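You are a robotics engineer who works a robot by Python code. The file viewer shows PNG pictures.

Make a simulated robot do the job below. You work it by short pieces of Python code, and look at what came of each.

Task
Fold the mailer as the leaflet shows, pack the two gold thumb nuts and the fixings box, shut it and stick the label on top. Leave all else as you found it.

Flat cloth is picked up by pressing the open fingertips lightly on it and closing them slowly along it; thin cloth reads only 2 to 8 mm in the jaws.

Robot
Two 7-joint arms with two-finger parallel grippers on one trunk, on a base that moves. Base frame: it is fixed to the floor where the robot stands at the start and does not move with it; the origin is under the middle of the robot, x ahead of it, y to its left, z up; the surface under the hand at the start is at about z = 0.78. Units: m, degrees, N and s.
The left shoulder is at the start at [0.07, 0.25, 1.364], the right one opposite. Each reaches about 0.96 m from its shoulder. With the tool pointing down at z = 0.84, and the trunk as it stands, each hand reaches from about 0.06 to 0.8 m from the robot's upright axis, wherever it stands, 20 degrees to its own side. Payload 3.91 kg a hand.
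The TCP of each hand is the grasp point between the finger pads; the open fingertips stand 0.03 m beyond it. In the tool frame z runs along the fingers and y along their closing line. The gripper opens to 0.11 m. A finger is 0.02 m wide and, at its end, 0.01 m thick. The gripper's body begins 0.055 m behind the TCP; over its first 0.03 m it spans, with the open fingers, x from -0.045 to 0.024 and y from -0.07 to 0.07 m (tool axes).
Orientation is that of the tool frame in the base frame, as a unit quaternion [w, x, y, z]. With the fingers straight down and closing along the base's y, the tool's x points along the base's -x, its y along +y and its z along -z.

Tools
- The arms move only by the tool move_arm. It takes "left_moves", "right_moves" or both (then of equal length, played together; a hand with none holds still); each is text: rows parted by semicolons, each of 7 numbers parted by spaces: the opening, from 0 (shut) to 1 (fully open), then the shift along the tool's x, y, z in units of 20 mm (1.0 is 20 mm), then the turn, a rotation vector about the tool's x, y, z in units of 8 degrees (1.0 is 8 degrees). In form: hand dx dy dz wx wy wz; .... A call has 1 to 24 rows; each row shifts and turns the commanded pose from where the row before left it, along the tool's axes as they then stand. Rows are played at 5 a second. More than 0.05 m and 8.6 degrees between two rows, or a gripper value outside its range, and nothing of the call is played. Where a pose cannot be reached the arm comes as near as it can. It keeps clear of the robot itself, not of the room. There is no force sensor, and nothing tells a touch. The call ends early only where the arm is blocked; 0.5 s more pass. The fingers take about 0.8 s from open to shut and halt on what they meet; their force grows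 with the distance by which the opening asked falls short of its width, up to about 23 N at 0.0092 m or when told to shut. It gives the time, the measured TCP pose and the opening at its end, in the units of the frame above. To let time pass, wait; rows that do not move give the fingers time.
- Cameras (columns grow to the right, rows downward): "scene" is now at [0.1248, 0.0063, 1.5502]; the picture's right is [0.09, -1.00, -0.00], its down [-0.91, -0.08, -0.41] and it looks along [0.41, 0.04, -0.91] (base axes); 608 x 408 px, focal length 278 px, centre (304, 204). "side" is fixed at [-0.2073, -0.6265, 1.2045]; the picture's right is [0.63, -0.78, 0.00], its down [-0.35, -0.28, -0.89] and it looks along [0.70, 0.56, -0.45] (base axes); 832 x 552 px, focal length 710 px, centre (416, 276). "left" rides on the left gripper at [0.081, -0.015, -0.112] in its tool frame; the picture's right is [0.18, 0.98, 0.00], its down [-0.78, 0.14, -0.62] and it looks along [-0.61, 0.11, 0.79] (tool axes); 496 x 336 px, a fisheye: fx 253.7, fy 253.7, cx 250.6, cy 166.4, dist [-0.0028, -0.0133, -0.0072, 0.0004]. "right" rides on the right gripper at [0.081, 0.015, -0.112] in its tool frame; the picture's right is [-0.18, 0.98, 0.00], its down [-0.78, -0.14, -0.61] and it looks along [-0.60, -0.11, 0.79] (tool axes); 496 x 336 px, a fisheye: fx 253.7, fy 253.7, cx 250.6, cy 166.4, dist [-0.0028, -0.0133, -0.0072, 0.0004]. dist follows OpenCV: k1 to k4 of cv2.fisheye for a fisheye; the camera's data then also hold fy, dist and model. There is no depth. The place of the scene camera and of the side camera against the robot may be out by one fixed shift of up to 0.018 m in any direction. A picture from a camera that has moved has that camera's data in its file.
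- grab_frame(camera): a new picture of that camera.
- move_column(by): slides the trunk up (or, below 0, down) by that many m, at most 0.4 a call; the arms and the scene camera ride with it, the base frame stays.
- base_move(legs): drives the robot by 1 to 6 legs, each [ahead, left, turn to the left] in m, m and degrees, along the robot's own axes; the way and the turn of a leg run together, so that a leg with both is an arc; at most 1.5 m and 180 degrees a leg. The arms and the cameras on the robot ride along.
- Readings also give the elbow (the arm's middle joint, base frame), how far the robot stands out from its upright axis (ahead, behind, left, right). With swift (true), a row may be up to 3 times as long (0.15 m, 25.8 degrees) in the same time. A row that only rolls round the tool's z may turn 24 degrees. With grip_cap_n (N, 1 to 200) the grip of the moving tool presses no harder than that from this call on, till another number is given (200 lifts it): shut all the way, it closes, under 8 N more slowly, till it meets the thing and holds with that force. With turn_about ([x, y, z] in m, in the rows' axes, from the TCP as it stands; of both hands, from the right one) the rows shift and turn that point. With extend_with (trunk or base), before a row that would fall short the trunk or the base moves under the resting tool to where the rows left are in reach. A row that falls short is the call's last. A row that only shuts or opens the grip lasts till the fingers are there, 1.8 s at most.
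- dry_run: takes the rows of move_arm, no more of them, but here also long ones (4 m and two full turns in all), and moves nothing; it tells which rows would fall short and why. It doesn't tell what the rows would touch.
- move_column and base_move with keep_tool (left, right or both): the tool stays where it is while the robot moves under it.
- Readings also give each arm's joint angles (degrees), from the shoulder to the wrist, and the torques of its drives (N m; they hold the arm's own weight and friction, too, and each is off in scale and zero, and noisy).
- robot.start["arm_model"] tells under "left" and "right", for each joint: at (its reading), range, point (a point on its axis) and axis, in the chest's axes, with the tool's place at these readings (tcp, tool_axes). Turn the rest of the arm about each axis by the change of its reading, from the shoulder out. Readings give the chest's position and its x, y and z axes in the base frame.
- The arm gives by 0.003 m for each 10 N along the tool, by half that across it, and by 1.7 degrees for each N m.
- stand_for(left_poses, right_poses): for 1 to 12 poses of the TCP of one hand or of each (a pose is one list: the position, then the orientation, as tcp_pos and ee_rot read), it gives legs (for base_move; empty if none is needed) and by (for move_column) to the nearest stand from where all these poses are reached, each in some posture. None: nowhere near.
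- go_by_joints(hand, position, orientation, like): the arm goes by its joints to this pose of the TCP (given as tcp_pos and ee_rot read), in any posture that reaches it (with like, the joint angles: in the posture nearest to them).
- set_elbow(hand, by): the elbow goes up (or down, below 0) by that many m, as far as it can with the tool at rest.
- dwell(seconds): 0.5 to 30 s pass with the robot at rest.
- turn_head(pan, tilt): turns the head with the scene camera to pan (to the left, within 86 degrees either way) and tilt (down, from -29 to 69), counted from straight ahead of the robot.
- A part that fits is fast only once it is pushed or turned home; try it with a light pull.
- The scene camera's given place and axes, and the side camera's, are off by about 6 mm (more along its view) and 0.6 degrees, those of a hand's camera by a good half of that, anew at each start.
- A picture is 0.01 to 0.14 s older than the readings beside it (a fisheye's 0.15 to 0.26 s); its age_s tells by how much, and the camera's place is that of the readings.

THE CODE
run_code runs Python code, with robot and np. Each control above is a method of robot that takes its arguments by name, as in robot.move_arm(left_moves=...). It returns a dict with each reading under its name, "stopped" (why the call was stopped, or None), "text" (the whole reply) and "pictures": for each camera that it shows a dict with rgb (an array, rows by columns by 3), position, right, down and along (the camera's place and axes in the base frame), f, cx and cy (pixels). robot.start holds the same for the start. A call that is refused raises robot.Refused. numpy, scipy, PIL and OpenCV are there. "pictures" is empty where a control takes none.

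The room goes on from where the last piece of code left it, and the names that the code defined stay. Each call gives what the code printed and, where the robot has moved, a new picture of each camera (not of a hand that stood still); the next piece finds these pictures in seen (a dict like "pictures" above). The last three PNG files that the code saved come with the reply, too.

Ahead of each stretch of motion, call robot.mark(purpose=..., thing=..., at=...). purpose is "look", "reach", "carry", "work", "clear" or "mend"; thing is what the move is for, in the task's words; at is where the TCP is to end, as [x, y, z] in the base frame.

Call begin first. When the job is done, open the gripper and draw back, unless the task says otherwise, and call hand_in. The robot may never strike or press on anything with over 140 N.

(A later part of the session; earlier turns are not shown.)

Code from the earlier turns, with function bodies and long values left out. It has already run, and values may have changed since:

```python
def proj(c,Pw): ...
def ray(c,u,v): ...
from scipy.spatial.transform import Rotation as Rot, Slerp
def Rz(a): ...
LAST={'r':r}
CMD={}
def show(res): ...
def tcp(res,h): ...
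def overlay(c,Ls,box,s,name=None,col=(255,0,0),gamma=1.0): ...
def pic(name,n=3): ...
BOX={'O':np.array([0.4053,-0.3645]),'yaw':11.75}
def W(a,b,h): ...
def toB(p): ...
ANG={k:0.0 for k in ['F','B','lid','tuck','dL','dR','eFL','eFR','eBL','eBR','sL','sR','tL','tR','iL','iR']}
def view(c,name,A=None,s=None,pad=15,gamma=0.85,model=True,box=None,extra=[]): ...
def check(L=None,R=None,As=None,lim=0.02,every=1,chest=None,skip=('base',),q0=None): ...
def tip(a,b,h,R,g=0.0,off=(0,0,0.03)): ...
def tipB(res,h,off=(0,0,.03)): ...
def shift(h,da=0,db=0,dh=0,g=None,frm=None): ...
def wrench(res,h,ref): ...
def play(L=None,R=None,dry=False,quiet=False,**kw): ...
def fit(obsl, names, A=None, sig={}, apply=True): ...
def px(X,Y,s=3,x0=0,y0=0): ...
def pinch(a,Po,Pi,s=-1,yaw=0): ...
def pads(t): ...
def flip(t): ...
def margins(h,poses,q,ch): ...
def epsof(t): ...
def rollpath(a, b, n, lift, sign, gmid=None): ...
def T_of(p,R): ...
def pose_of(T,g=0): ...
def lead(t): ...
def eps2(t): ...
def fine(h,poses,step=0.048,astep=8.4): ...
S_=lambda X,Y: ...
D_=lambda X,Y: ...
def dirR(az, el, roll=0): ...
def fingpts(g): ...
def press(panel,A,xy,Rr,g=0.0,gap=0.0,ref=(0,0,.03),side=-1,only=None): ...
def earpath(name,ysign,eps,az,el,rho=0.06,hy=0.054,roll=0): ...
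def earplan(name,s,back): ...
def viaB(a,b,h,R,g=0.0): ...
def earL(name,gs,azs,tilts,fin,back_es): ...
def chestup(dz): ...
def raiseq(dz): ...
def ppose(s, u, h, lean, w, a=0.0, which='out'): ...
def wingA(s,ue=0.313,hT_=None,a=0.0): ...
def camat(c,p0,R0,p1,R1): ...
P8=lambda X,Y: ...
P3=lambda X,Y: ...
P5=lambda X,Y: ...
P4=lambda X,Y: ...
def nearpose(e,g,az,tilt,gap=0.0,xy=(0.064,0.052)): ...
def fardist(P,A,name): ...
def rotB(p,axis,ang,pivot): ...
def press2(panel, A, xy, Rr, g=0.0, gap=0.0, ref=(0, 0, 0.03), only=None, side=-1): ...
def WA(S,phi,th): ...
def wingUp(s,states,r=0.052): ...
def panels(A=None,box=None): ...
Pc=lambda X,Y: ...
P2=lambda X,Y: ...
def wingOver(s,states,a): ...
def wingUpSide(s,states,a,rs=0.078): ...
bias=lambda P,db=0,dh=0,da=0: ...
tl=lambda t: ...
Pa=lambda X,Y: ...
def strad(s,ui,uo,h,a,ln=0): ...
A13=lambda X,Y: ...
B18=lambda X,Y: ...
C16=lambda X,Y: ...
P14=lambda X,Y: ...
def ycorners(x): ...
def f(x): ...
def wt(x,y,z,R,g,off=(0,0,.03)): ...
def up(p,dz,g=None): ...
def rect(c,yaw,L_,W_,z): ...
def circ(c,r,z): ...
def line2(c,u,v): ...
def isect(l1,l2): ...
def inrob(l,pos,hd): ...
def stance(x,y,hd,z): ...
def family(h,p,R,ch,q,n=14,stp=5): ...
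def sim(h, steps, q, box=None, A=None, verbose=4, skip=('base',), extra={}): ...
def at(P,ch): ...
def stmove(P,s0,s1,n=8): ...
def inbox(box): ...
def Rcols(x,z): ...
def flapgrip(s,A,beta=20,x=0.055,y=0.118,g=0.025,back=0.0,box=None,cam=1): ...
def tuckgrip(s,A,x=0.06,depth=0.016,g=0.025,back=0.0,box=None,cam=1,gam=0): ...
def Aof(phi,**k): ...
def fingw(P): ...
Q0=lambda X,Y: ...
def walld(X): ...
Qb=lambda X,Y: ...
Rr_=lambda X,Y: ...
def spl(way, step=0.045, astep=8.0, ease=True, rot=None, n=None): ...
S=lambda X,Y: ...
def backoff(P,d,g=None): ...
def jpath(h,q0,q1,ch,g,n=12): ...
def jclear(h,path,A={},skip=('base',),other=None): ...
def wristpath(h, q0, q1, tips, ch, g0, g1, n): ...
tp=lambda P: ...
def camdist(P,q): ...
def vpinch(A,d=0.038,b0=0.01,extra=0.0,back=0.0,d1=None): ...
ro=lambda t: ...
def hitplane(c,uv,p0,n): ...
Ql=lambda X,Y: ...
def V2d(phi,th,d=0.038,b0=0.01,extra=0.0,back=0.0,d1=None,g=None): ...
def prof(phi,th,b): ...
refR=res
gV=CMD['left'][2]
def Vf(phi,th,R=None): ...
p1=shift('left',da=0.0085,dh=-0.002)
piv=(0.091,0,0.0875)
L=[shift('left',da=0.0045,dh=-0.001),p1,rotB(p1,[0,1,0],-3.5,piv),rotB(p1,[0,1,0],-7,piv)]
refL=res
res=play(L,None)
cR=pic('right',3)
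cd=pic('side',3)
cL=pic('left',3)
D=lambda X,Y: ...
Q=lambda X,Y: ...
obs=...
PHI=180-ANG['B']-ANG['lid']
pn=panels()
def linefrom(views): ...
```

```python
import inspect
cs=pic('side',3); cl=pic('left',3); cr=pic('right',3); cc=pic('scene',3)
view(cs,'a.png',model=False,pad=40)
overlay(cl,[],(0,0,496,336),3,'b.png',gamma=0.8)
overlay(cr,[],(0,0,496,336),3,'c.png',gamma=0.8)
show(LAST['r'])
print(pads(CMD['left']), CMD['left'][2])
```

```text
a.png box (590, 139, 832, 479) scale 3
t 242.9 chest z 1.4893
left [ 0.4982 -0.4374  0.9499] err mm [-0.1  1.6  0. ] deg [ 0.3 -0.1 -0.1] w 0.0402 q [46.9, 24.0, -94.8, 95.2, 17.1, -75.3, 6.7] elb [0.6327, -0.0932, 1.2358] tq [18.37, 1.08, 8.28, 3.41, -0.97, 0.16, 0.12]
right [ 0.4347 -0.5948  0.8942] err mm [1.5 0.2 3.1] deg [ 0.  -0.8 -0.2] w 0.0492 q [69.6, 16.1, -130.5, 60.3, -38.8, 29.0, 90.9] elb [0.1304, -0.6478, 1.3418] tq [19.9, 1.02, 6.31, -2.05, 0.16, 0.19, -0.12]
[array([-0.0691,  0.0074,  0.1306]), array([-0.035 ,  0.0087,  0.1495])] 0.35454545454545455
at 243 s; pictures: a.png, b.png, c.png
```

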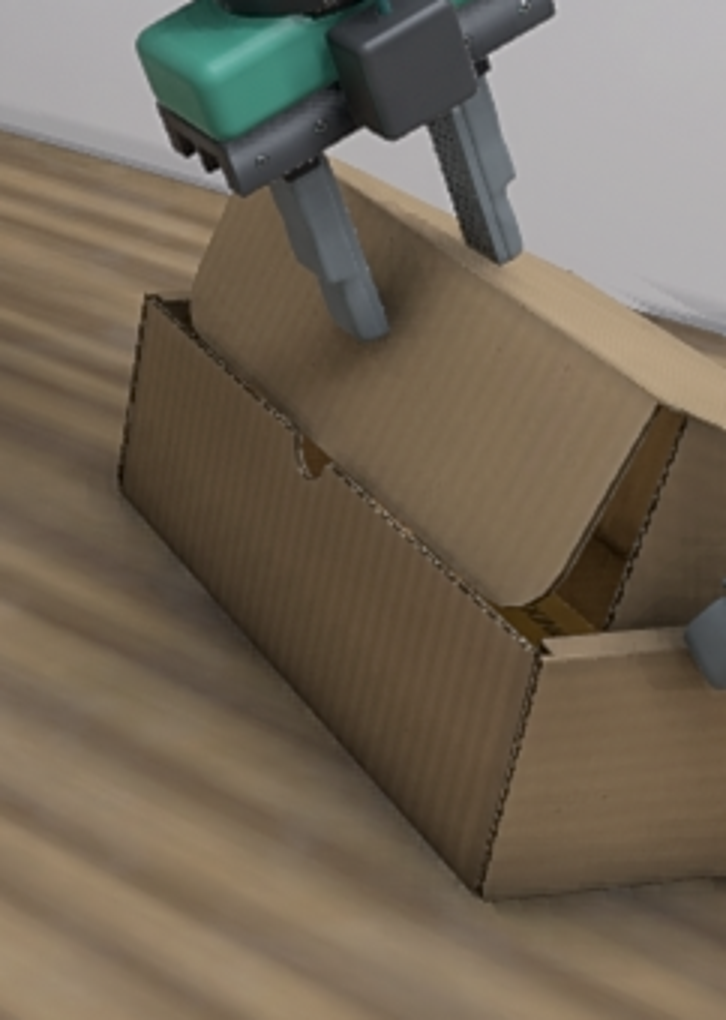

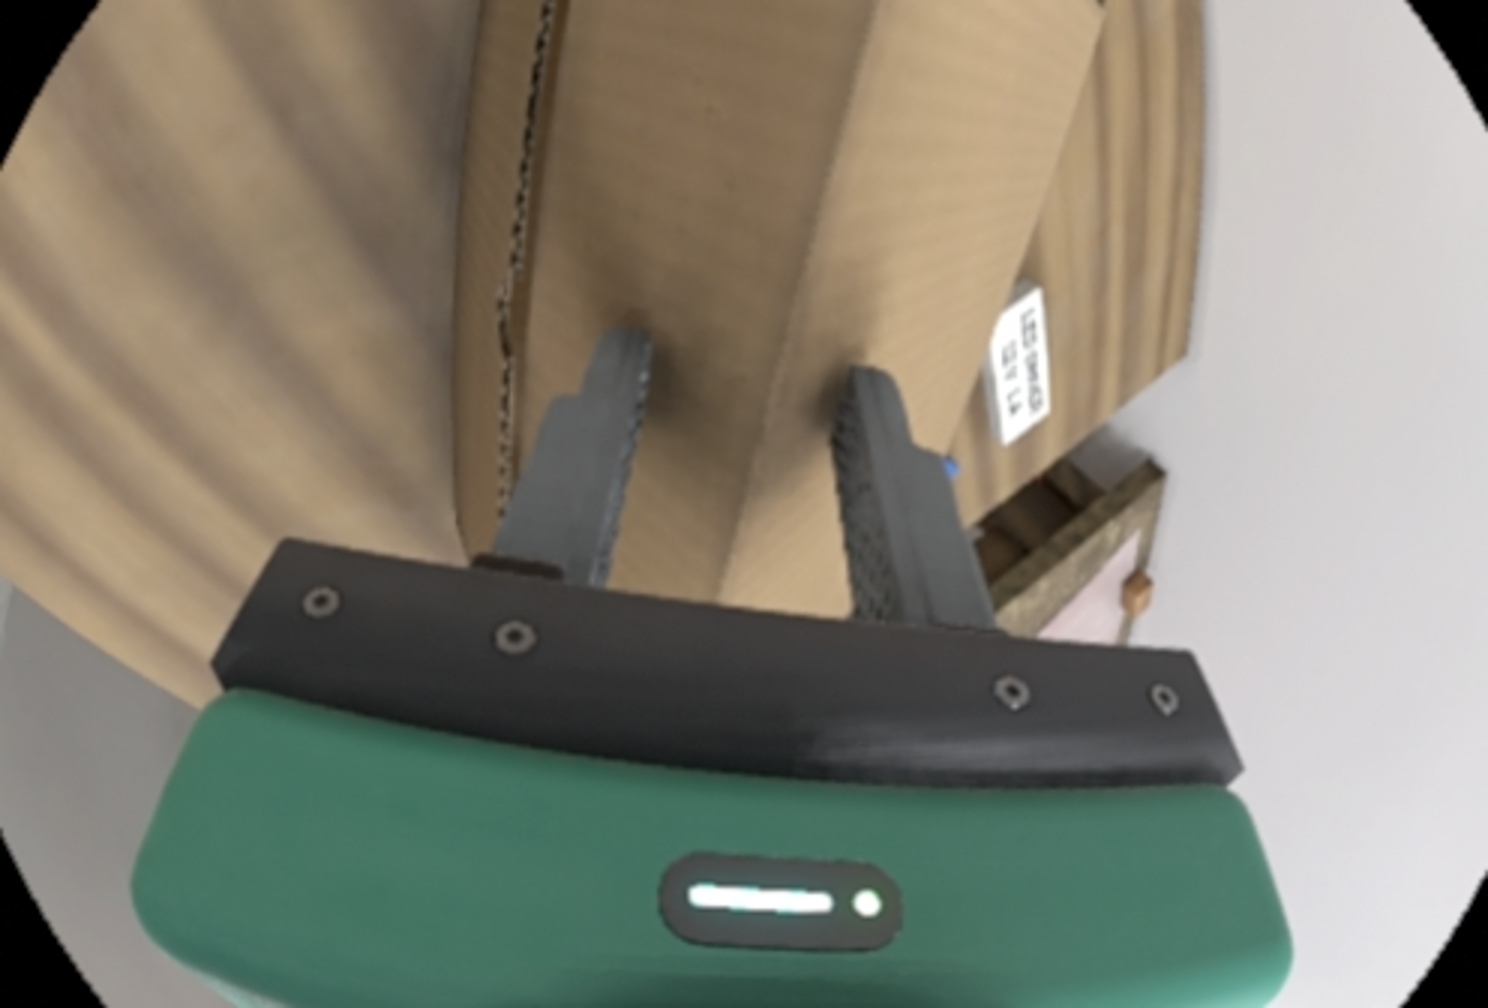

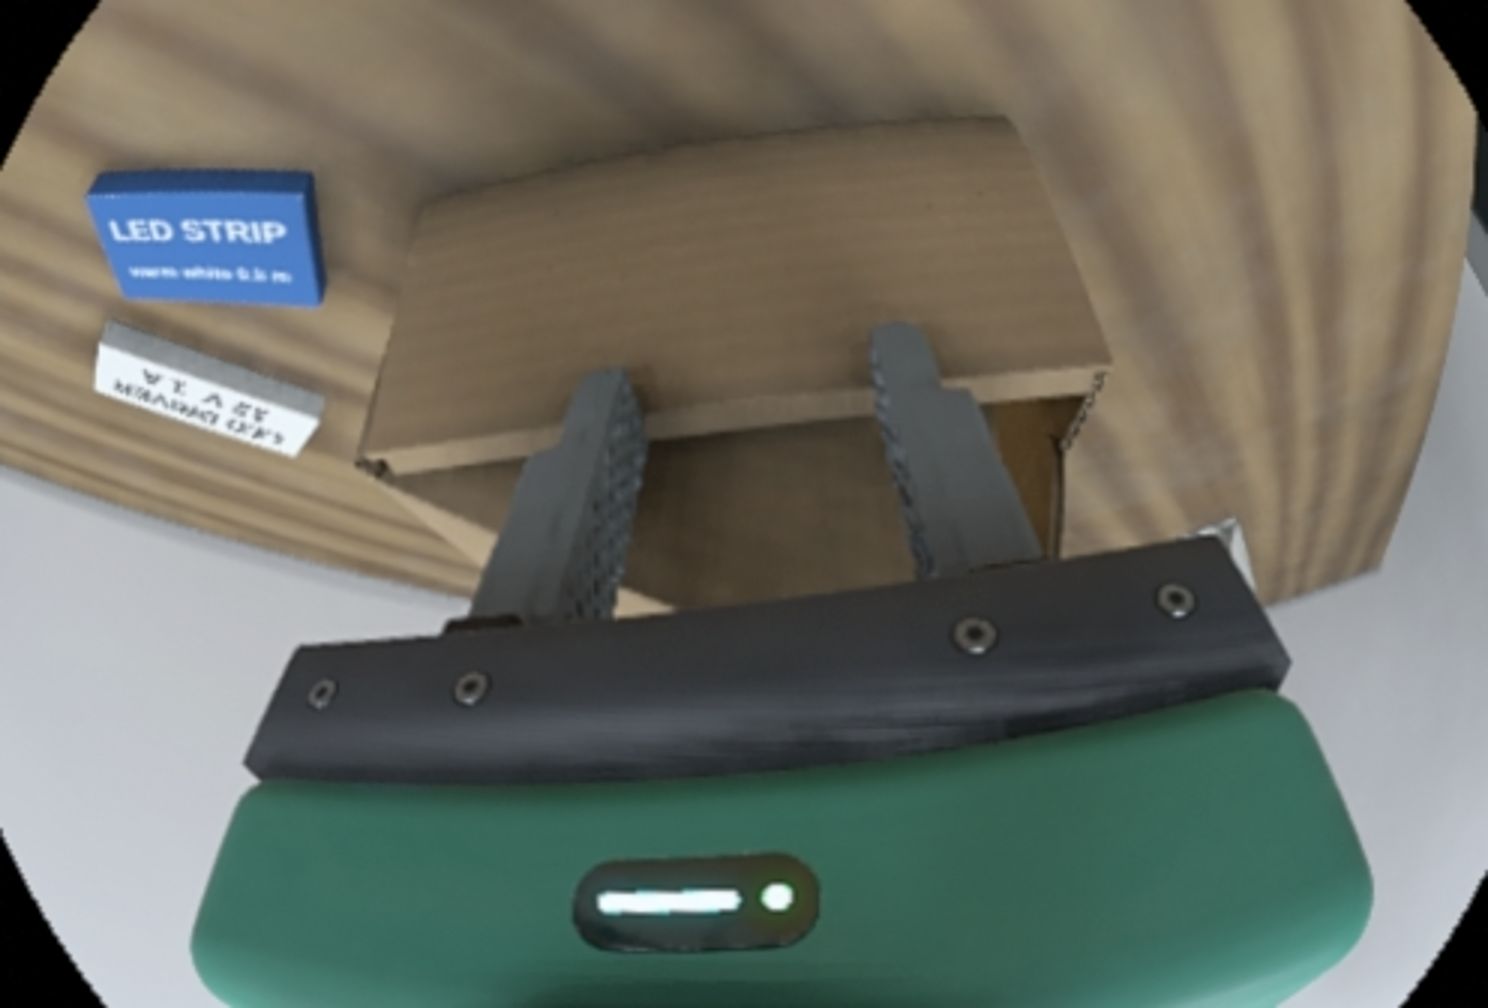

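```python
ref0=LAST['r']
P0=CMD['left']
L=[rotB(P0,[0,1,0],-x,(0.089,0,0.0875)) for x in (2,4,6)]
print([pads(p) for p in L][-1])
robot.mark(purpose='work',thing='mailer lid',at=L[-1][0].tolist())
r=play(L,None); LAST['r']=r
print(wrench(r,'left',ref0),wrench(r,'right',refR))
cs=pic('side',3); cl=pic('left',3)
view(cs,'a.png',model=False,box=(590,139,832,479))
overlay(cl,[],(0,0,496,336),3,'b.png',gamma=0.8)
```

```text
[array([-0.0727,  0.0074,  0.1138]), array([-0.0408,  0.0087,  0.1362])]
t 243.9 chest z 1.4892
left [ 0.4919 -0.4331  0.9335] err mm [-0.9  1.   0.3] deg [ 0.1 -0.2 -0.1] w 0.0402 q [44.4, 23.2, -96.8, 94.0, 7.7, -75.3, 11.3] elb [0.6196, -0.0887, 1.2194] tq [18.44, -0.76, 8.24, 4.3, -1.01, 0.43, 0.11]
right [ 0.4348 -0.5948  0.8942] err mm [1.6 0.2 3.1] deg [-0.1 -0.8 -0.1] w 0.0492 q [69.6, 16.2, -130.5, 60.3, -38.8, 29.0, 90.9] elb [0.1304, -0.6478, 1.3418] tq [19.92, 1.75, 5.37, -1.87, 0.28, 0.18, -0.04]
[-1.1 -1.6  1.2] [ -0.9  -1.5 -10.7]
a.png box (590, 139, 832, 479) scale 3
at 244 s; pictures: scene, left, side, a.png, b.png
```

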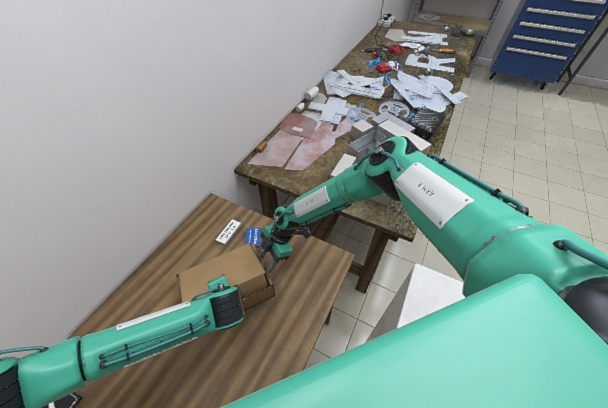

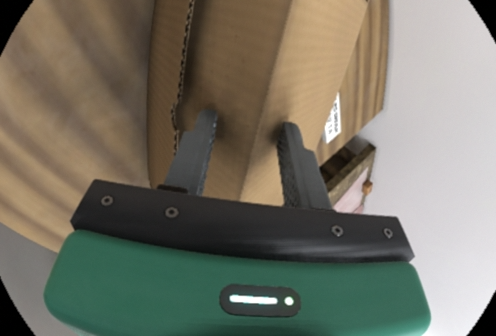

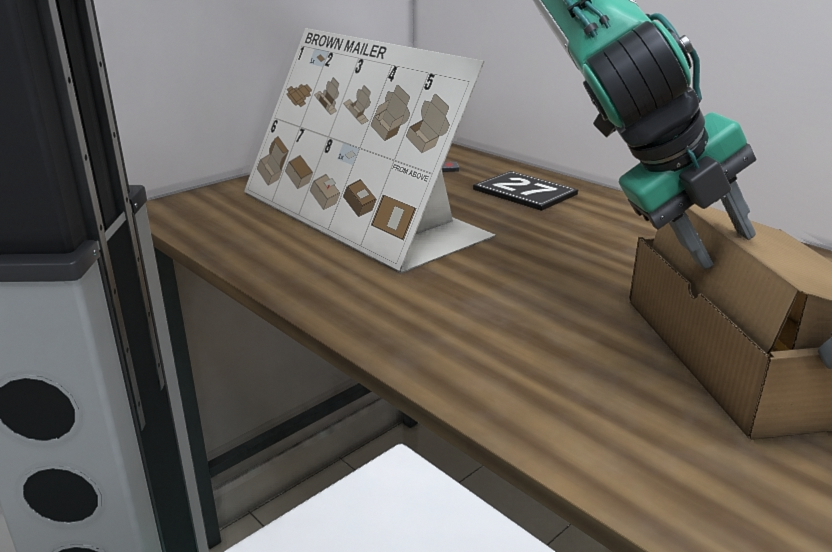

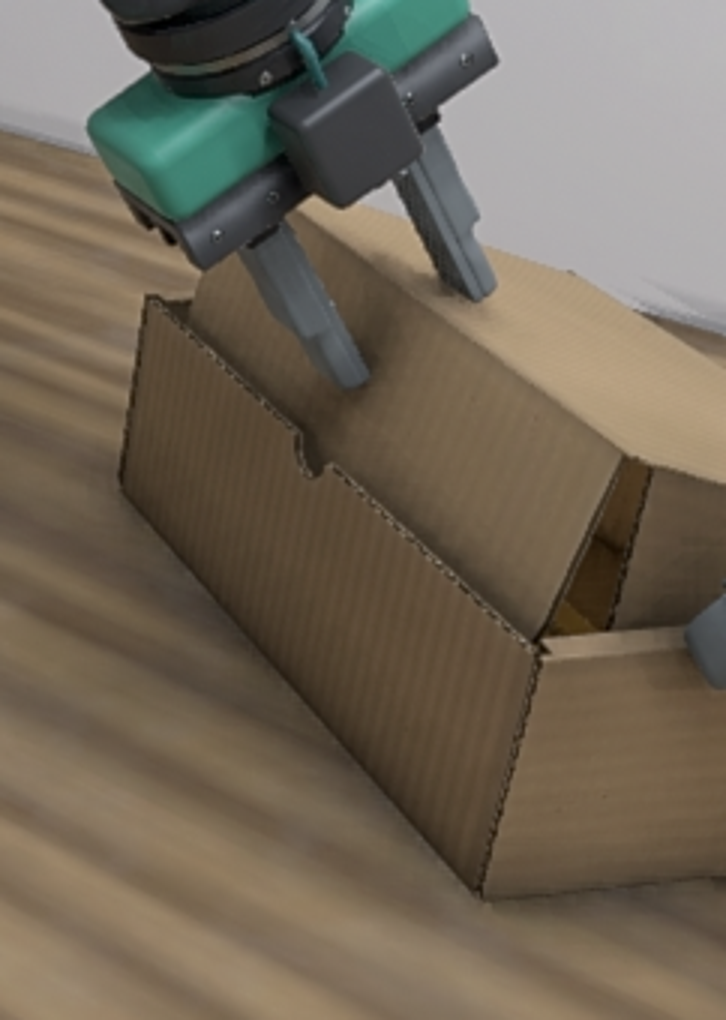

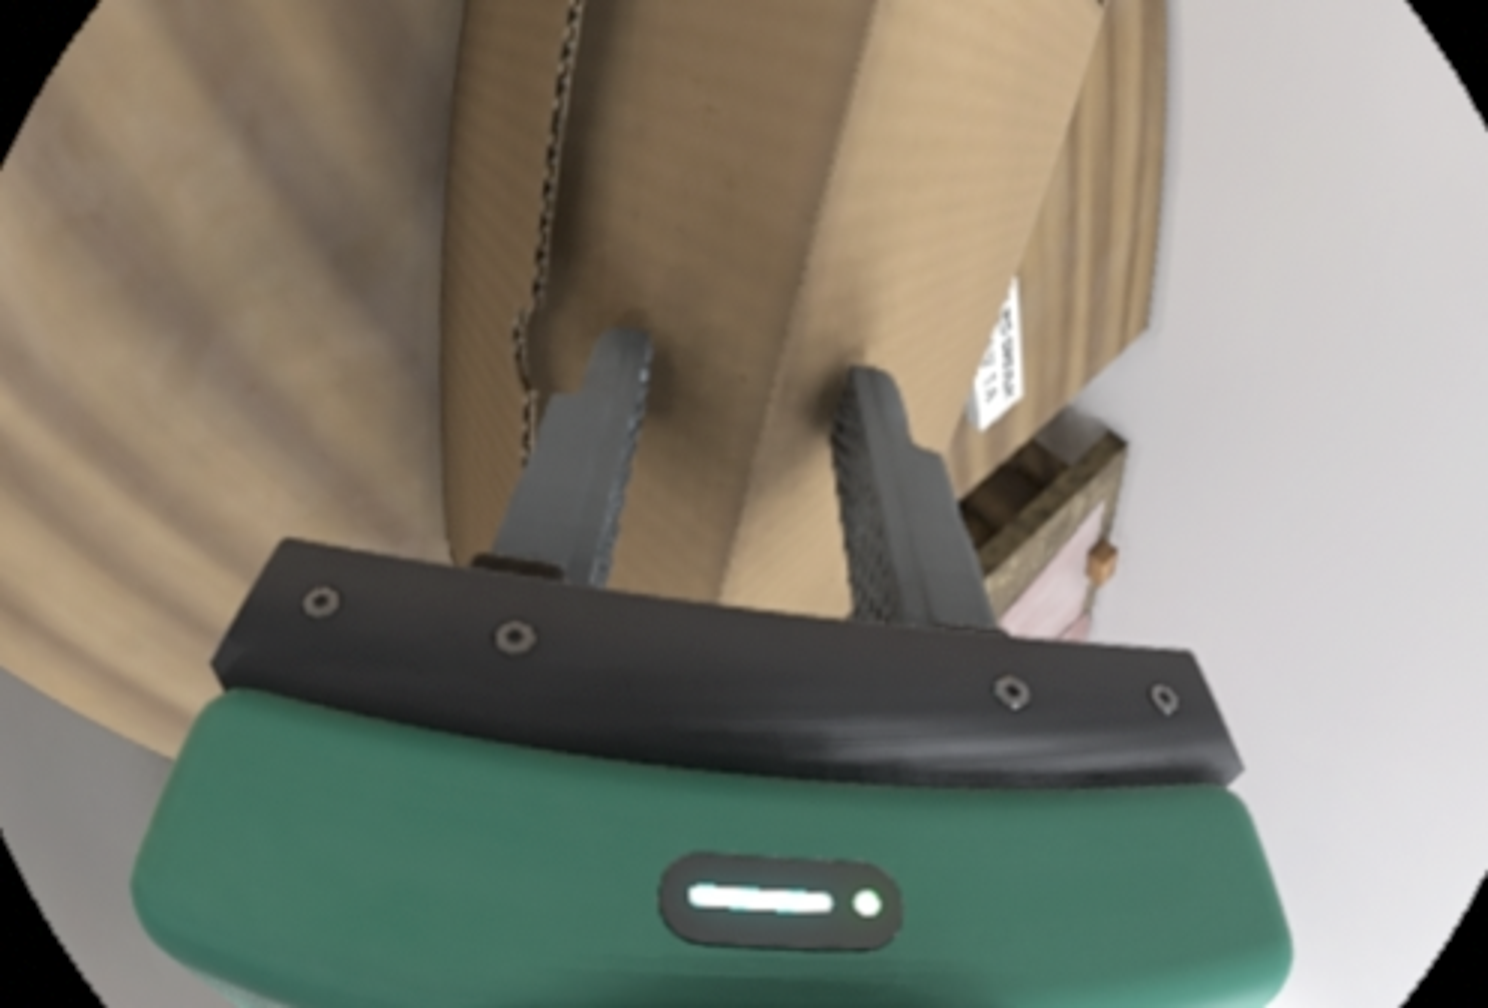

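```python
P0=CMD['left']
zB=Rz(-BOX['yaw']).apply(P0[1].apply([0,0,1])); lam0=np.degrees(np.arctan2(zB[0],-zB[2])); print(zB,lam0, Rz(-BOX['yaw']).apply(P0[1].apply([0,1,0])))
pr=pads(P0)[1]; rr_=np.hypot(0.089-pr[0],pr[2]-0.0875); ph0=np.degrees(np.arctan2(pr[2]-0.0875,0.089-pr[0])); print(rr_,ph0)
Rl0=P0[1]
def lidpose(ph,lam,w):
    D=Rz(BOX['yaw'])*Rot.from_rotvec(np.radians(lam0-lam)*np.array([0,1.,0]))*Rz(-BOX['yaw'])
    R=D*Rl0
    return tip(0.089-rr_*np.cos(np.radians(ph)),pr[1],0.0875+rr_*np.sin(np.radians(ph)),R,w/0.11,off=(0,w/2,0.03))
w0=P0[2]*0.11
L=[lidpose(*x) for x in [(19,28.5,w0),(17,21.5,w0),(15,14.5,w0),(12.5,8,w0),(10,4,w0),(7.5,2,0.03),(5,1,0.021)]]
for p in L: print(pads(p), Rz(-BOX['yaw']).apply(p[1].apply([0,0,1])).round(2))
check(L,None,lim=0.02,skip=('base','lid','tuck','dL','dR'))
print(play(L,None,dry=True)['text'][:400])
```

```text
[ 0.57321444  0.01878288 -0.81919009] 34.98175664610364 [0.81849899 0.03388521 0.5735078 ]
0.13863524083002848 20.56571947521345
[array([-0.0763,  0.0074,  0.114 ]), array([-0.0421,  0.0087,  0.1326])] [ 0.48  0.02 -0.88]
[array([-0.0798,  0.0074,  0.1137]), array([-0.0436,  0.0087,  0.128 ])] [ 0.37  0.02 -0.93]
[array([-0.0826,  0.0074,  0.1136]), array([-0.0449,  0.0087,  0.1234])] [ 0.25  0.02 -0.97]
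[array([-0.0849,  0.0074,  0.1121]), array([-0.0463,  0.0087,  0.1175])] [ 0.14  0.02 -0.99]
[array([-0.0864,  0.0074,  0.1088]), array([-0.0475,  0.0087,  0.1116])] [ 0.07  0.02 -1.  ]
[array([-0.0784,  0.0077,  0.1045]), array([-0.0484,  0.0087,  0.1056])] [ 0.03  0.02 -1.  ]
[array([-0.0701,  0.008 ,  0.0992]), array([-0.0491,  0.0087,  0.0996])] [ 0.02  0.02 -1.  ]
left q [ 49.  20. -89.  78.  52. -71. -16.] elbow [ 0.621 -0.121  1.238]
right q [  69.   15. -130.   58.  -39.   30.   91.] elbow [ 0.134 -0.641  1.338]
right fing - eFR 3mm@0; right fing - eBR 5mm@0; right fing - sR 0mm@0; right fing - tR 0mm@0; right fing - iR 3mm@0; left fing - F 15mm@6
every row is in reach
every row is in reach
at 244 s; pictures: scene, side
```

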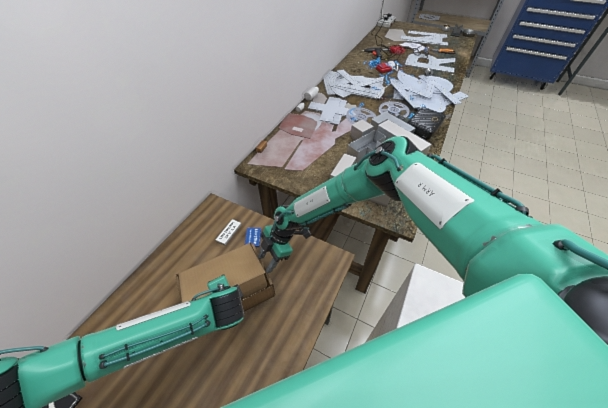

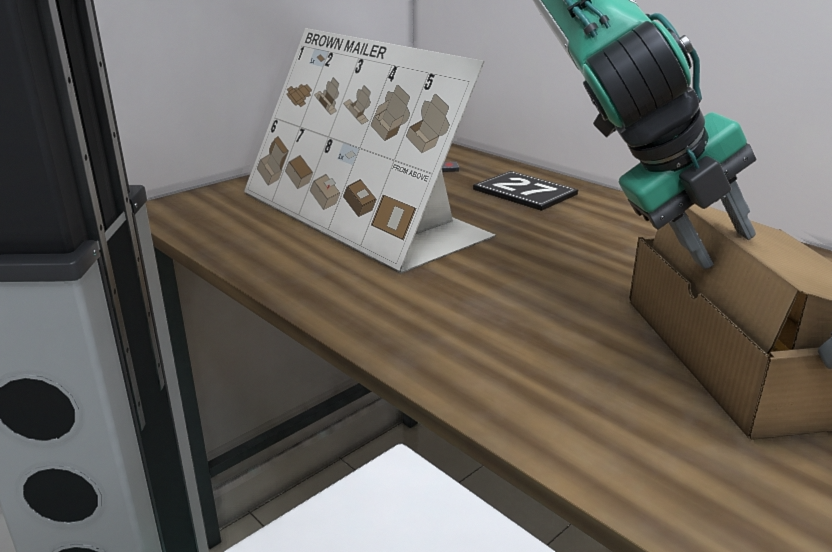

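```python
robot.mark(purpose='work',thing='mailer lid',at=L[-1][0].tolist())
r=play(L,None); LAST['r']=r
print(wrench(r,'left',ref0),wrench(r,'right',refR), tipB(r,'left'))
cs=pic('side',3); cl=pic('left',3)
view(cs,'a.png',model=False,box=(590,139,832,479))
overlay(cl,[],(0,0,496,336),3,'b.png',gamma=0.8)
```

```text
t 245.7 chest z 1.4902
left [ 0.5012 -0.441   0.9117] err mm [-2.   2.1 -1.3] deg [0.2 0.2 0.1] w 0.0223 q [48.4, 20.3, -89.1, 79.3, 51.6, -71.5, -15.4] elb [0.6191, -0.1171, 1.238] tq [21.1, 0.47, 8.65, 3.0, -0.73, 0.31, 0.05]
right [ 0.433  -0.5964  0.895 ] err mm [-0.2 -1.4  3.9] deg [-0.1 -0.8 -0.1] w 0.0493 q [69.6, 16.1, -130.5, 60.3, -38.8, 28.9, 90.8] elb [0.1269, -0.6449, 1.3418] tq [19.07, 1.13, 6.24, -2.25, 0.35, 0.3, 0.03]
[ 0.5 -0.3  3.2] [ -0.8  -0.5 -11.5] [-0.06265502  0.0085438   0.09810749]
a.png box (590, 139, 832, 479) scale 3
at 246 s; pictures: scene, left, side, a.png, b.png
```

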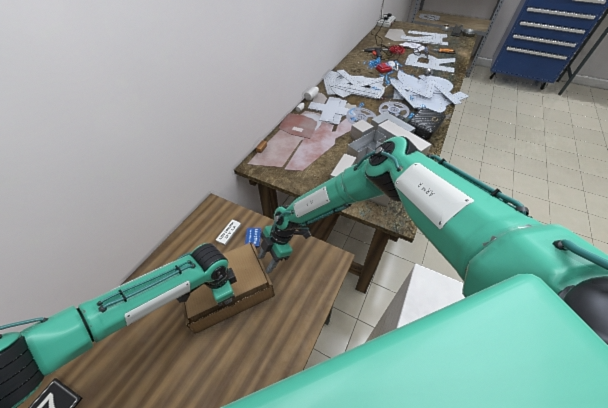

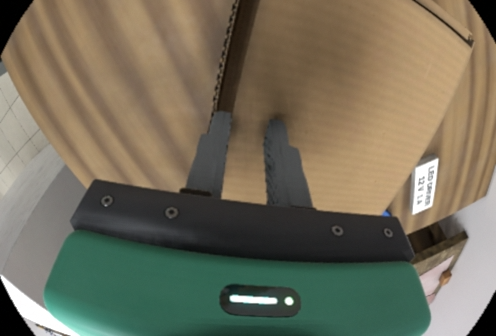

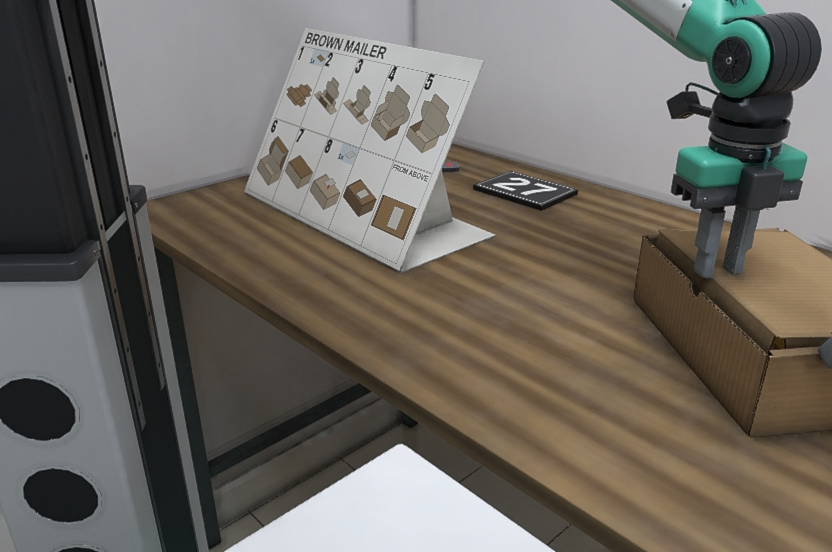

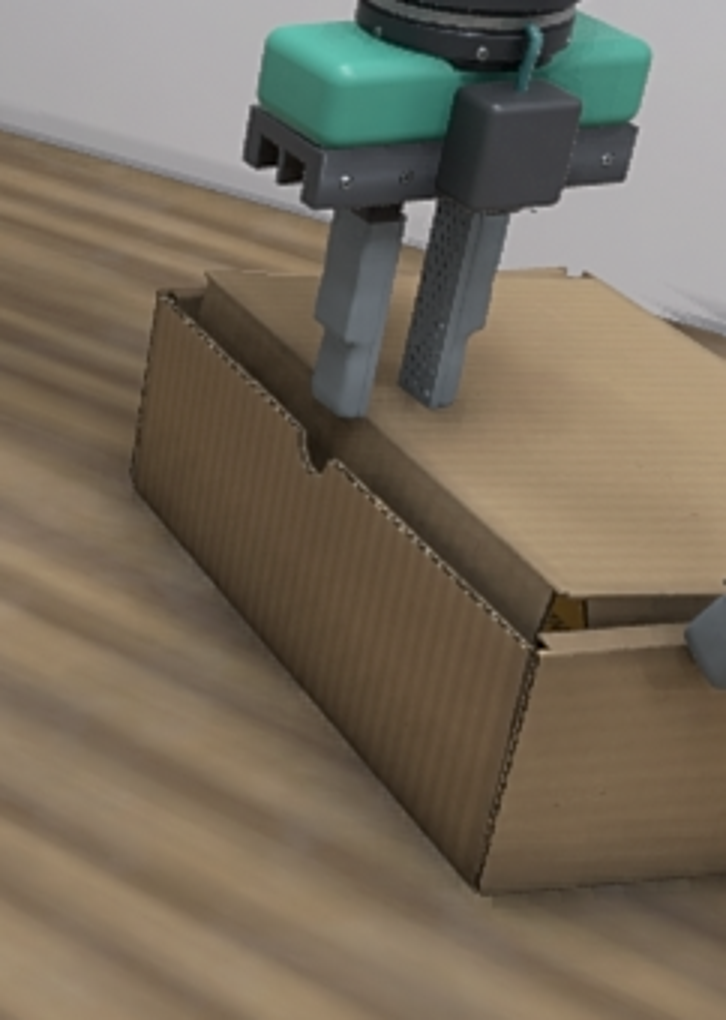

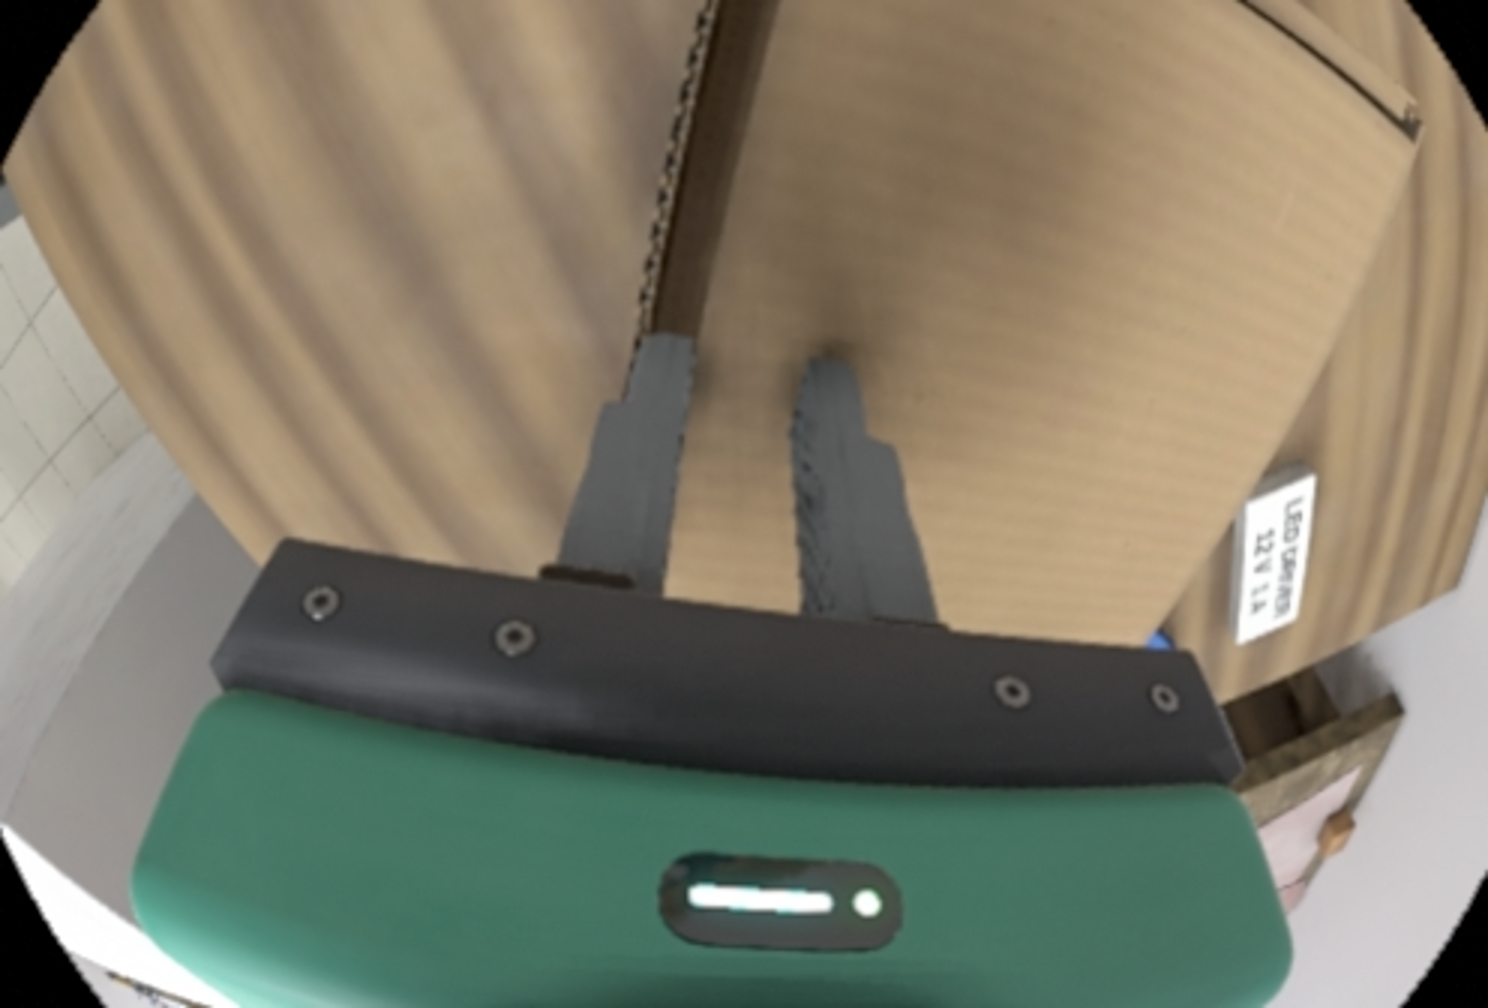

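```python
ref1=r
L=[lidpose(2.5,0.5,0.012),lidpose(0.6,0,0.012),lidpose(-0.3,0,0.012)]
robot.mark(purpose='work',thing='mailer lid',at=L[-1][0].tolist())
r=play(L,None); LAST['r']=r
print(wrench(r,'left',ref1),wrench(r,'right',refR), tipB(r,'left'))
cs=pic('side',3); cl=pic('left',3); cr=pic('right',3)
view(cs,'a.png',model=False,box=(620,200,832,450),s=4)
overlay(cl,[],(0,0,496,336),3,'b.png',gamma=0.8)
overlay(cr,[],(0,0,496,336),3,'c.png',gamma=0.8)
```

```text
t 246.5 chest z 1.4903
left [ 0.5059 -0.4463  0.9   ] err mm [-0.8 -0.3 -0.4] deg [ 0.1 -0.  -0. ] w 0.012 q [48.0, 19.2, -88.8, 76.0, 52.4, -70.4, -17.5] elb [0.6164, -0.1219, 1.2302] tq [19.12, -0.76, 6.87, 4.23, -0.16, 0.21, 0.04]
right [ 0.4331 -0.5967  0.8948] err mm [-0.1 -1.7  3.7] deg [-0.1 -0.8 -0.1] w 0.0493 q [69.6, 16.1, -130.5, 60.3, -38.8, 28.8, 90.8] elb [0.1269, -0.6449, 1.3418] tq [20.02, 1.96, 5.77, -0.54, 0.09, 0.15, 0.23]
[-3.2 -0.7 -0.8] [-1.4 -1.3 -9.9] [-0.05599518  0.00776514  0.08640582]
a.png box (620, 200, 832, 450) scale 4
at 247 s; pictures: scene, left, side, a.png, b.png, c.png
```

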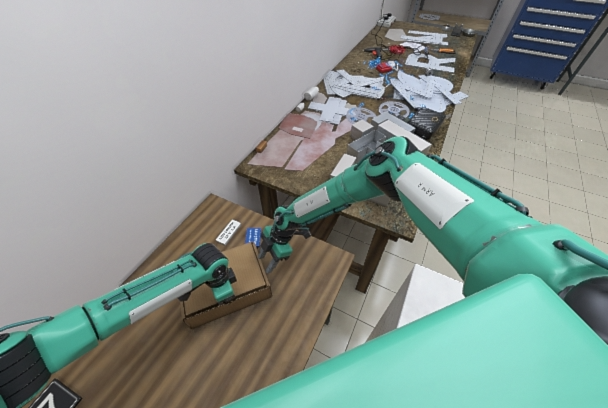

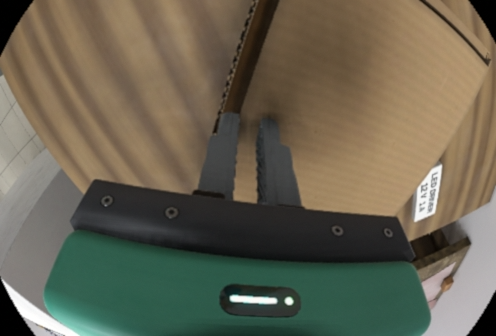

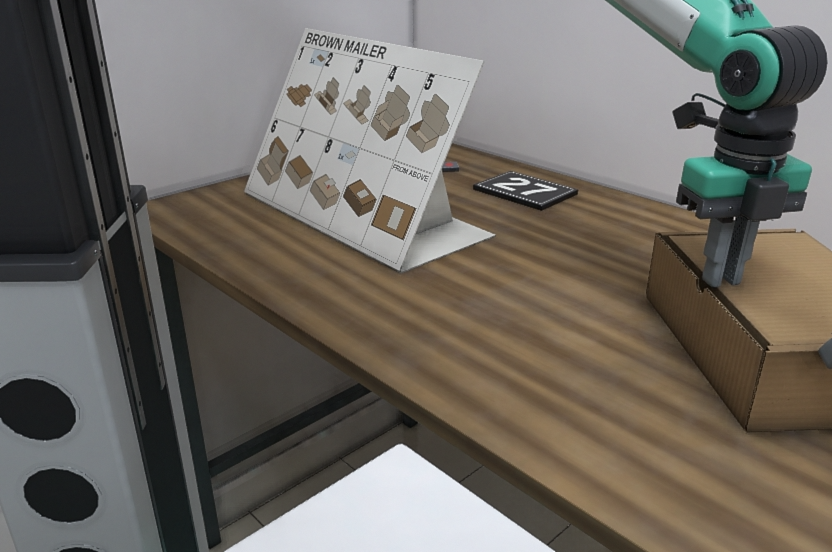

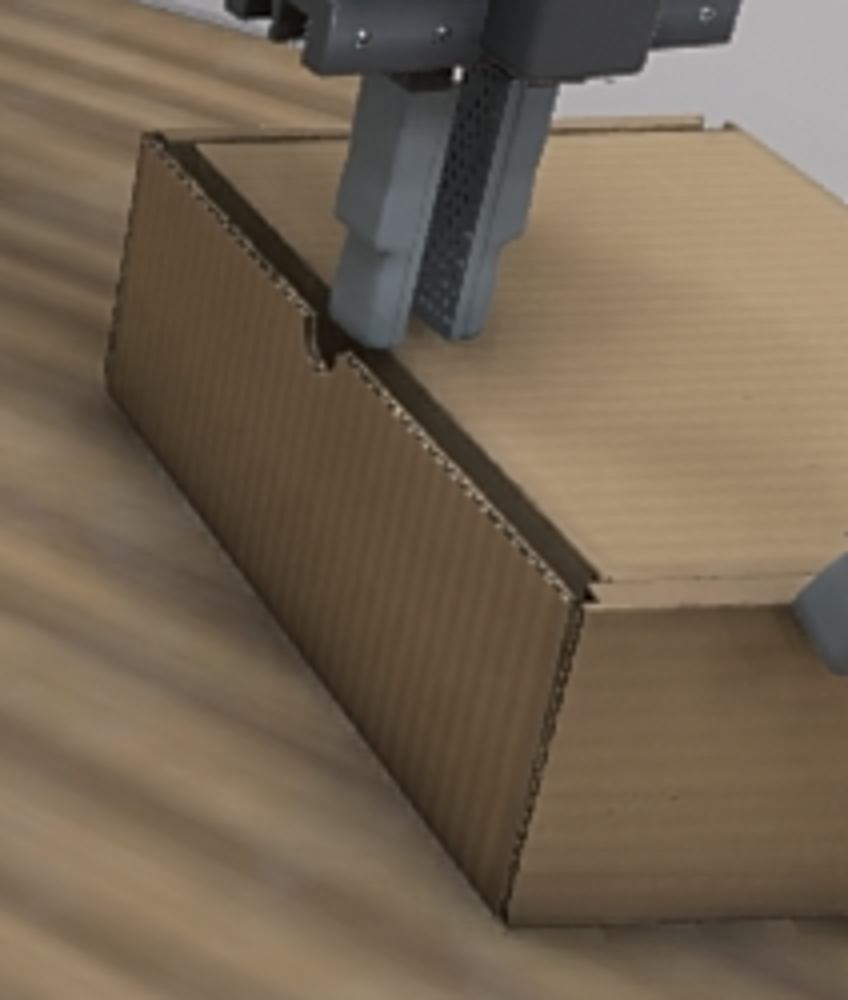

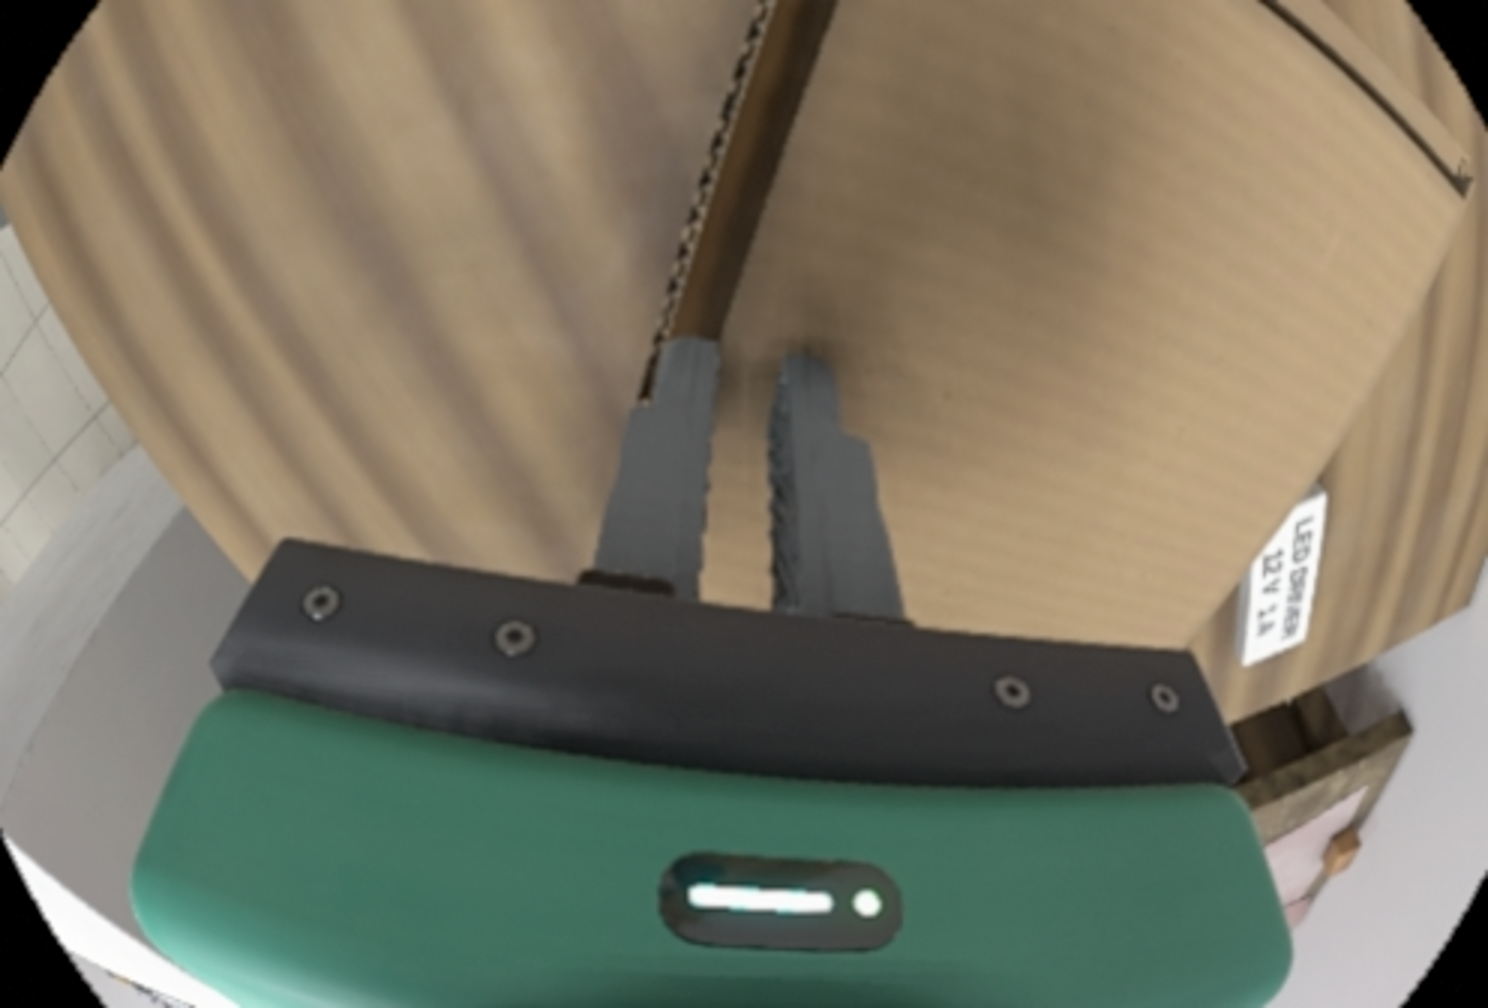

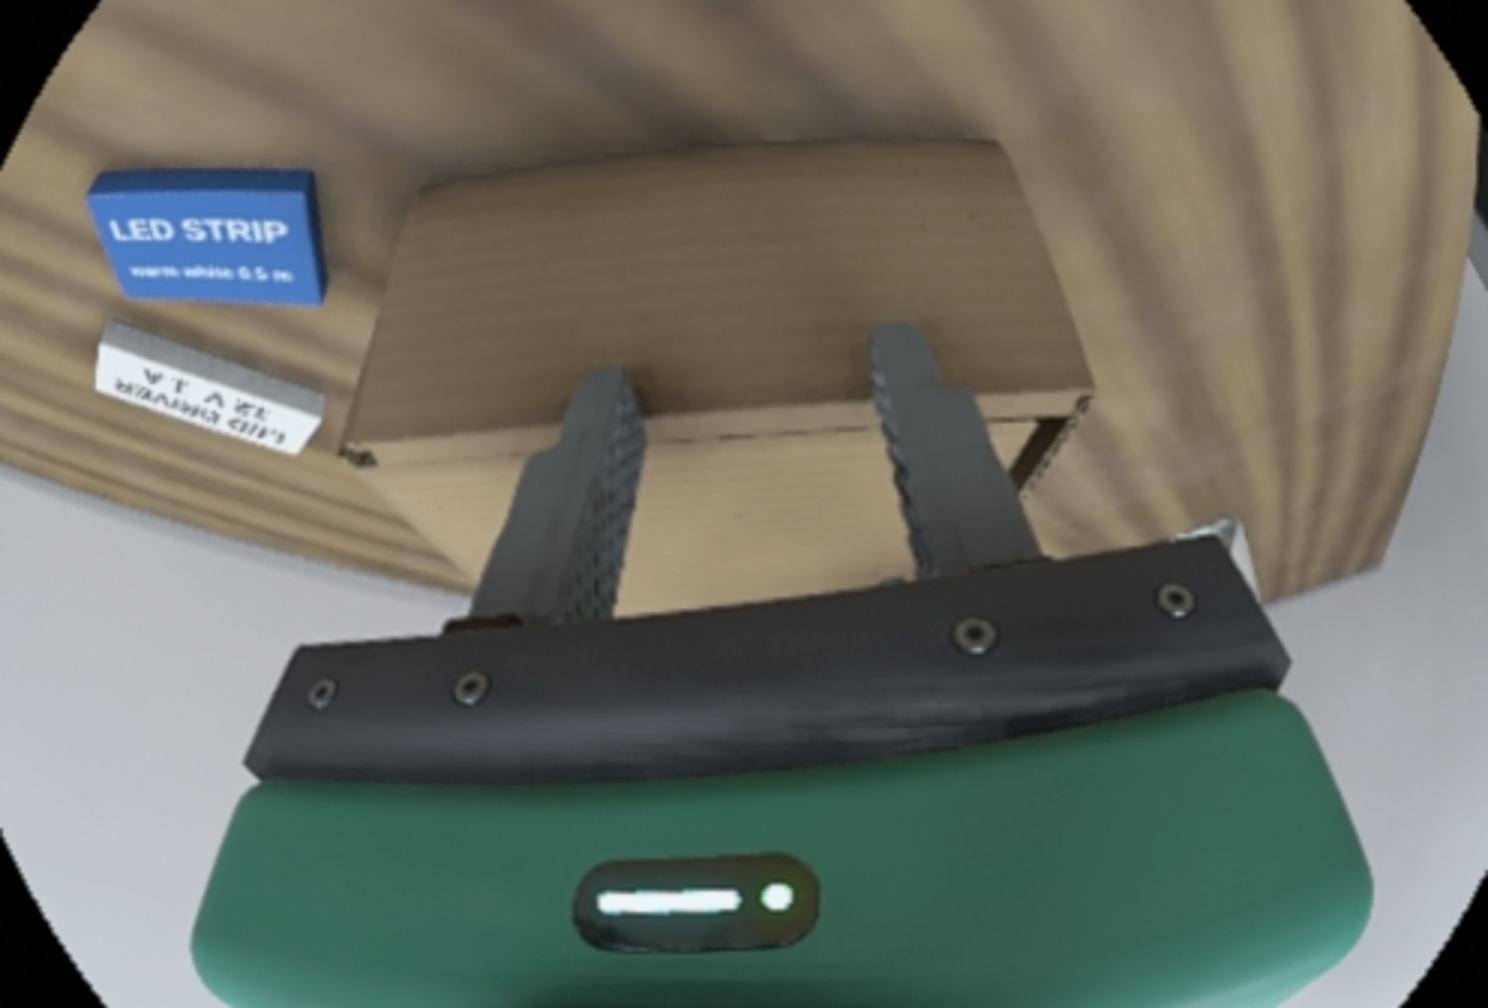

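```python
sp=lambda X,Y:px(X,Y,4,620,200)
obs=[(cs,'F',(.0875,-.13),sp(146,133)),(cs,'F',(0,-.13),sp(105,380)),(cs,'F',(.0875,.13),sp(575,603)),(cs,'F',(0,.13),sp(500,922)),
(cs,'lid',(.169,-.122),sp(603,582)),(cs,'lid',(.169,.122),sp(192,143)),(cs,'lid',(0,.122),sp(733,127)),
(cl,'lid',(0,.122),px(1466,198)),
(cr,'sR',(0,.0875),px(422,189)),(cr,'sR',(0,-.0875),px(1000,144)),(cr,'sR',(.0885,.0875),px(348,443)),(cr,'sR',(.0885,-.0875),px(1093,389)),(cr,'lid',(.169,-.122),px(1037,424))]
ANG['lid']=90
pn=panels()
for c,p,xy,uv in obs: print(p,xy,(proj(c,(pn['M'+p]@[xy[0],xy[1],0,1])[:3])-uv).round(1))
fit(obs,['x','y','yaw','F','B','lid','dz'])
ANG['tuck']=88
view(cs,'a.png',box=(620,200,832,450),s=4)
view(cl,'b.png',box=(0,0,496,336),s=3)
view(cr,'c.png',box=(0,0,496,336),s=3);
```

```text
F (0.0875, -0.13) [-16.1   6.4]
F (0, -0.13) [-14.5   8.5]
F (0.0875, 0.13) [6.1 8.1]
F (0, 0.13) [5.4 7.1]
lid (0.169, -0.122) [3.9 1.8]
lid (0.169, 0.122) [-17.3   1.5]
lid (0, 0.122) [-23.    0.3]
lid (0, 0.122) [-13.8 -22.7]
sR (0, 0.0875) [0.4 4.6]
sR (0, -0.0875) [ 2.6 -9.2]
sR (0.0885, 0.0875) [6.2 5.9]
sR (0.0885, -0.0875) [ 5.5 -6.4]
lid (0.169, -0.122) [12.3 -3. ]
{'x': np.float64(11.2), 'y': np.float64(-6.7), 'yaw': np.float64(-5.4), 'F': np.float64(0.2), 'B': np.float64(-2.1), 'lid': np.float64(3.4), 'dz': np.float64(-0.2)} res [ 0.2  1.9  1.   3.3 -0.1  1.2 -0.4 -0.5  1.  -0.6  0.4  0.4  0.6  1.4
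 -0.4 -0.8 -1.9  0.7  0.2  0.1  2.5  2.5  0.   1.9  1.2 -0.7]
{'O': array([ 0.55401205, -0.49576005]), 'yaw': np.float64(-47.25616666186864)} {'F': 89, 'B': 86, 'lid': 93, 'tuck': 102, 'dL': 90, 'dR': 90, 'eFL': 90, 'eFR': 90, 'eBL': 90, 'eBR': 90, 'sL': 89, 'sR': 90, 'tL': 90, 'tR': 90, 'iL': 91, 'iR': 90, 'dz': -2}
a.png box (620, 200, 832, 450) scale 4
b.png box (0, 0, 496, 336) scale 3
c.png box (0, 0, 496, 336) scale 3
at 247 s; pictures: a.png, b.png, c.png
```

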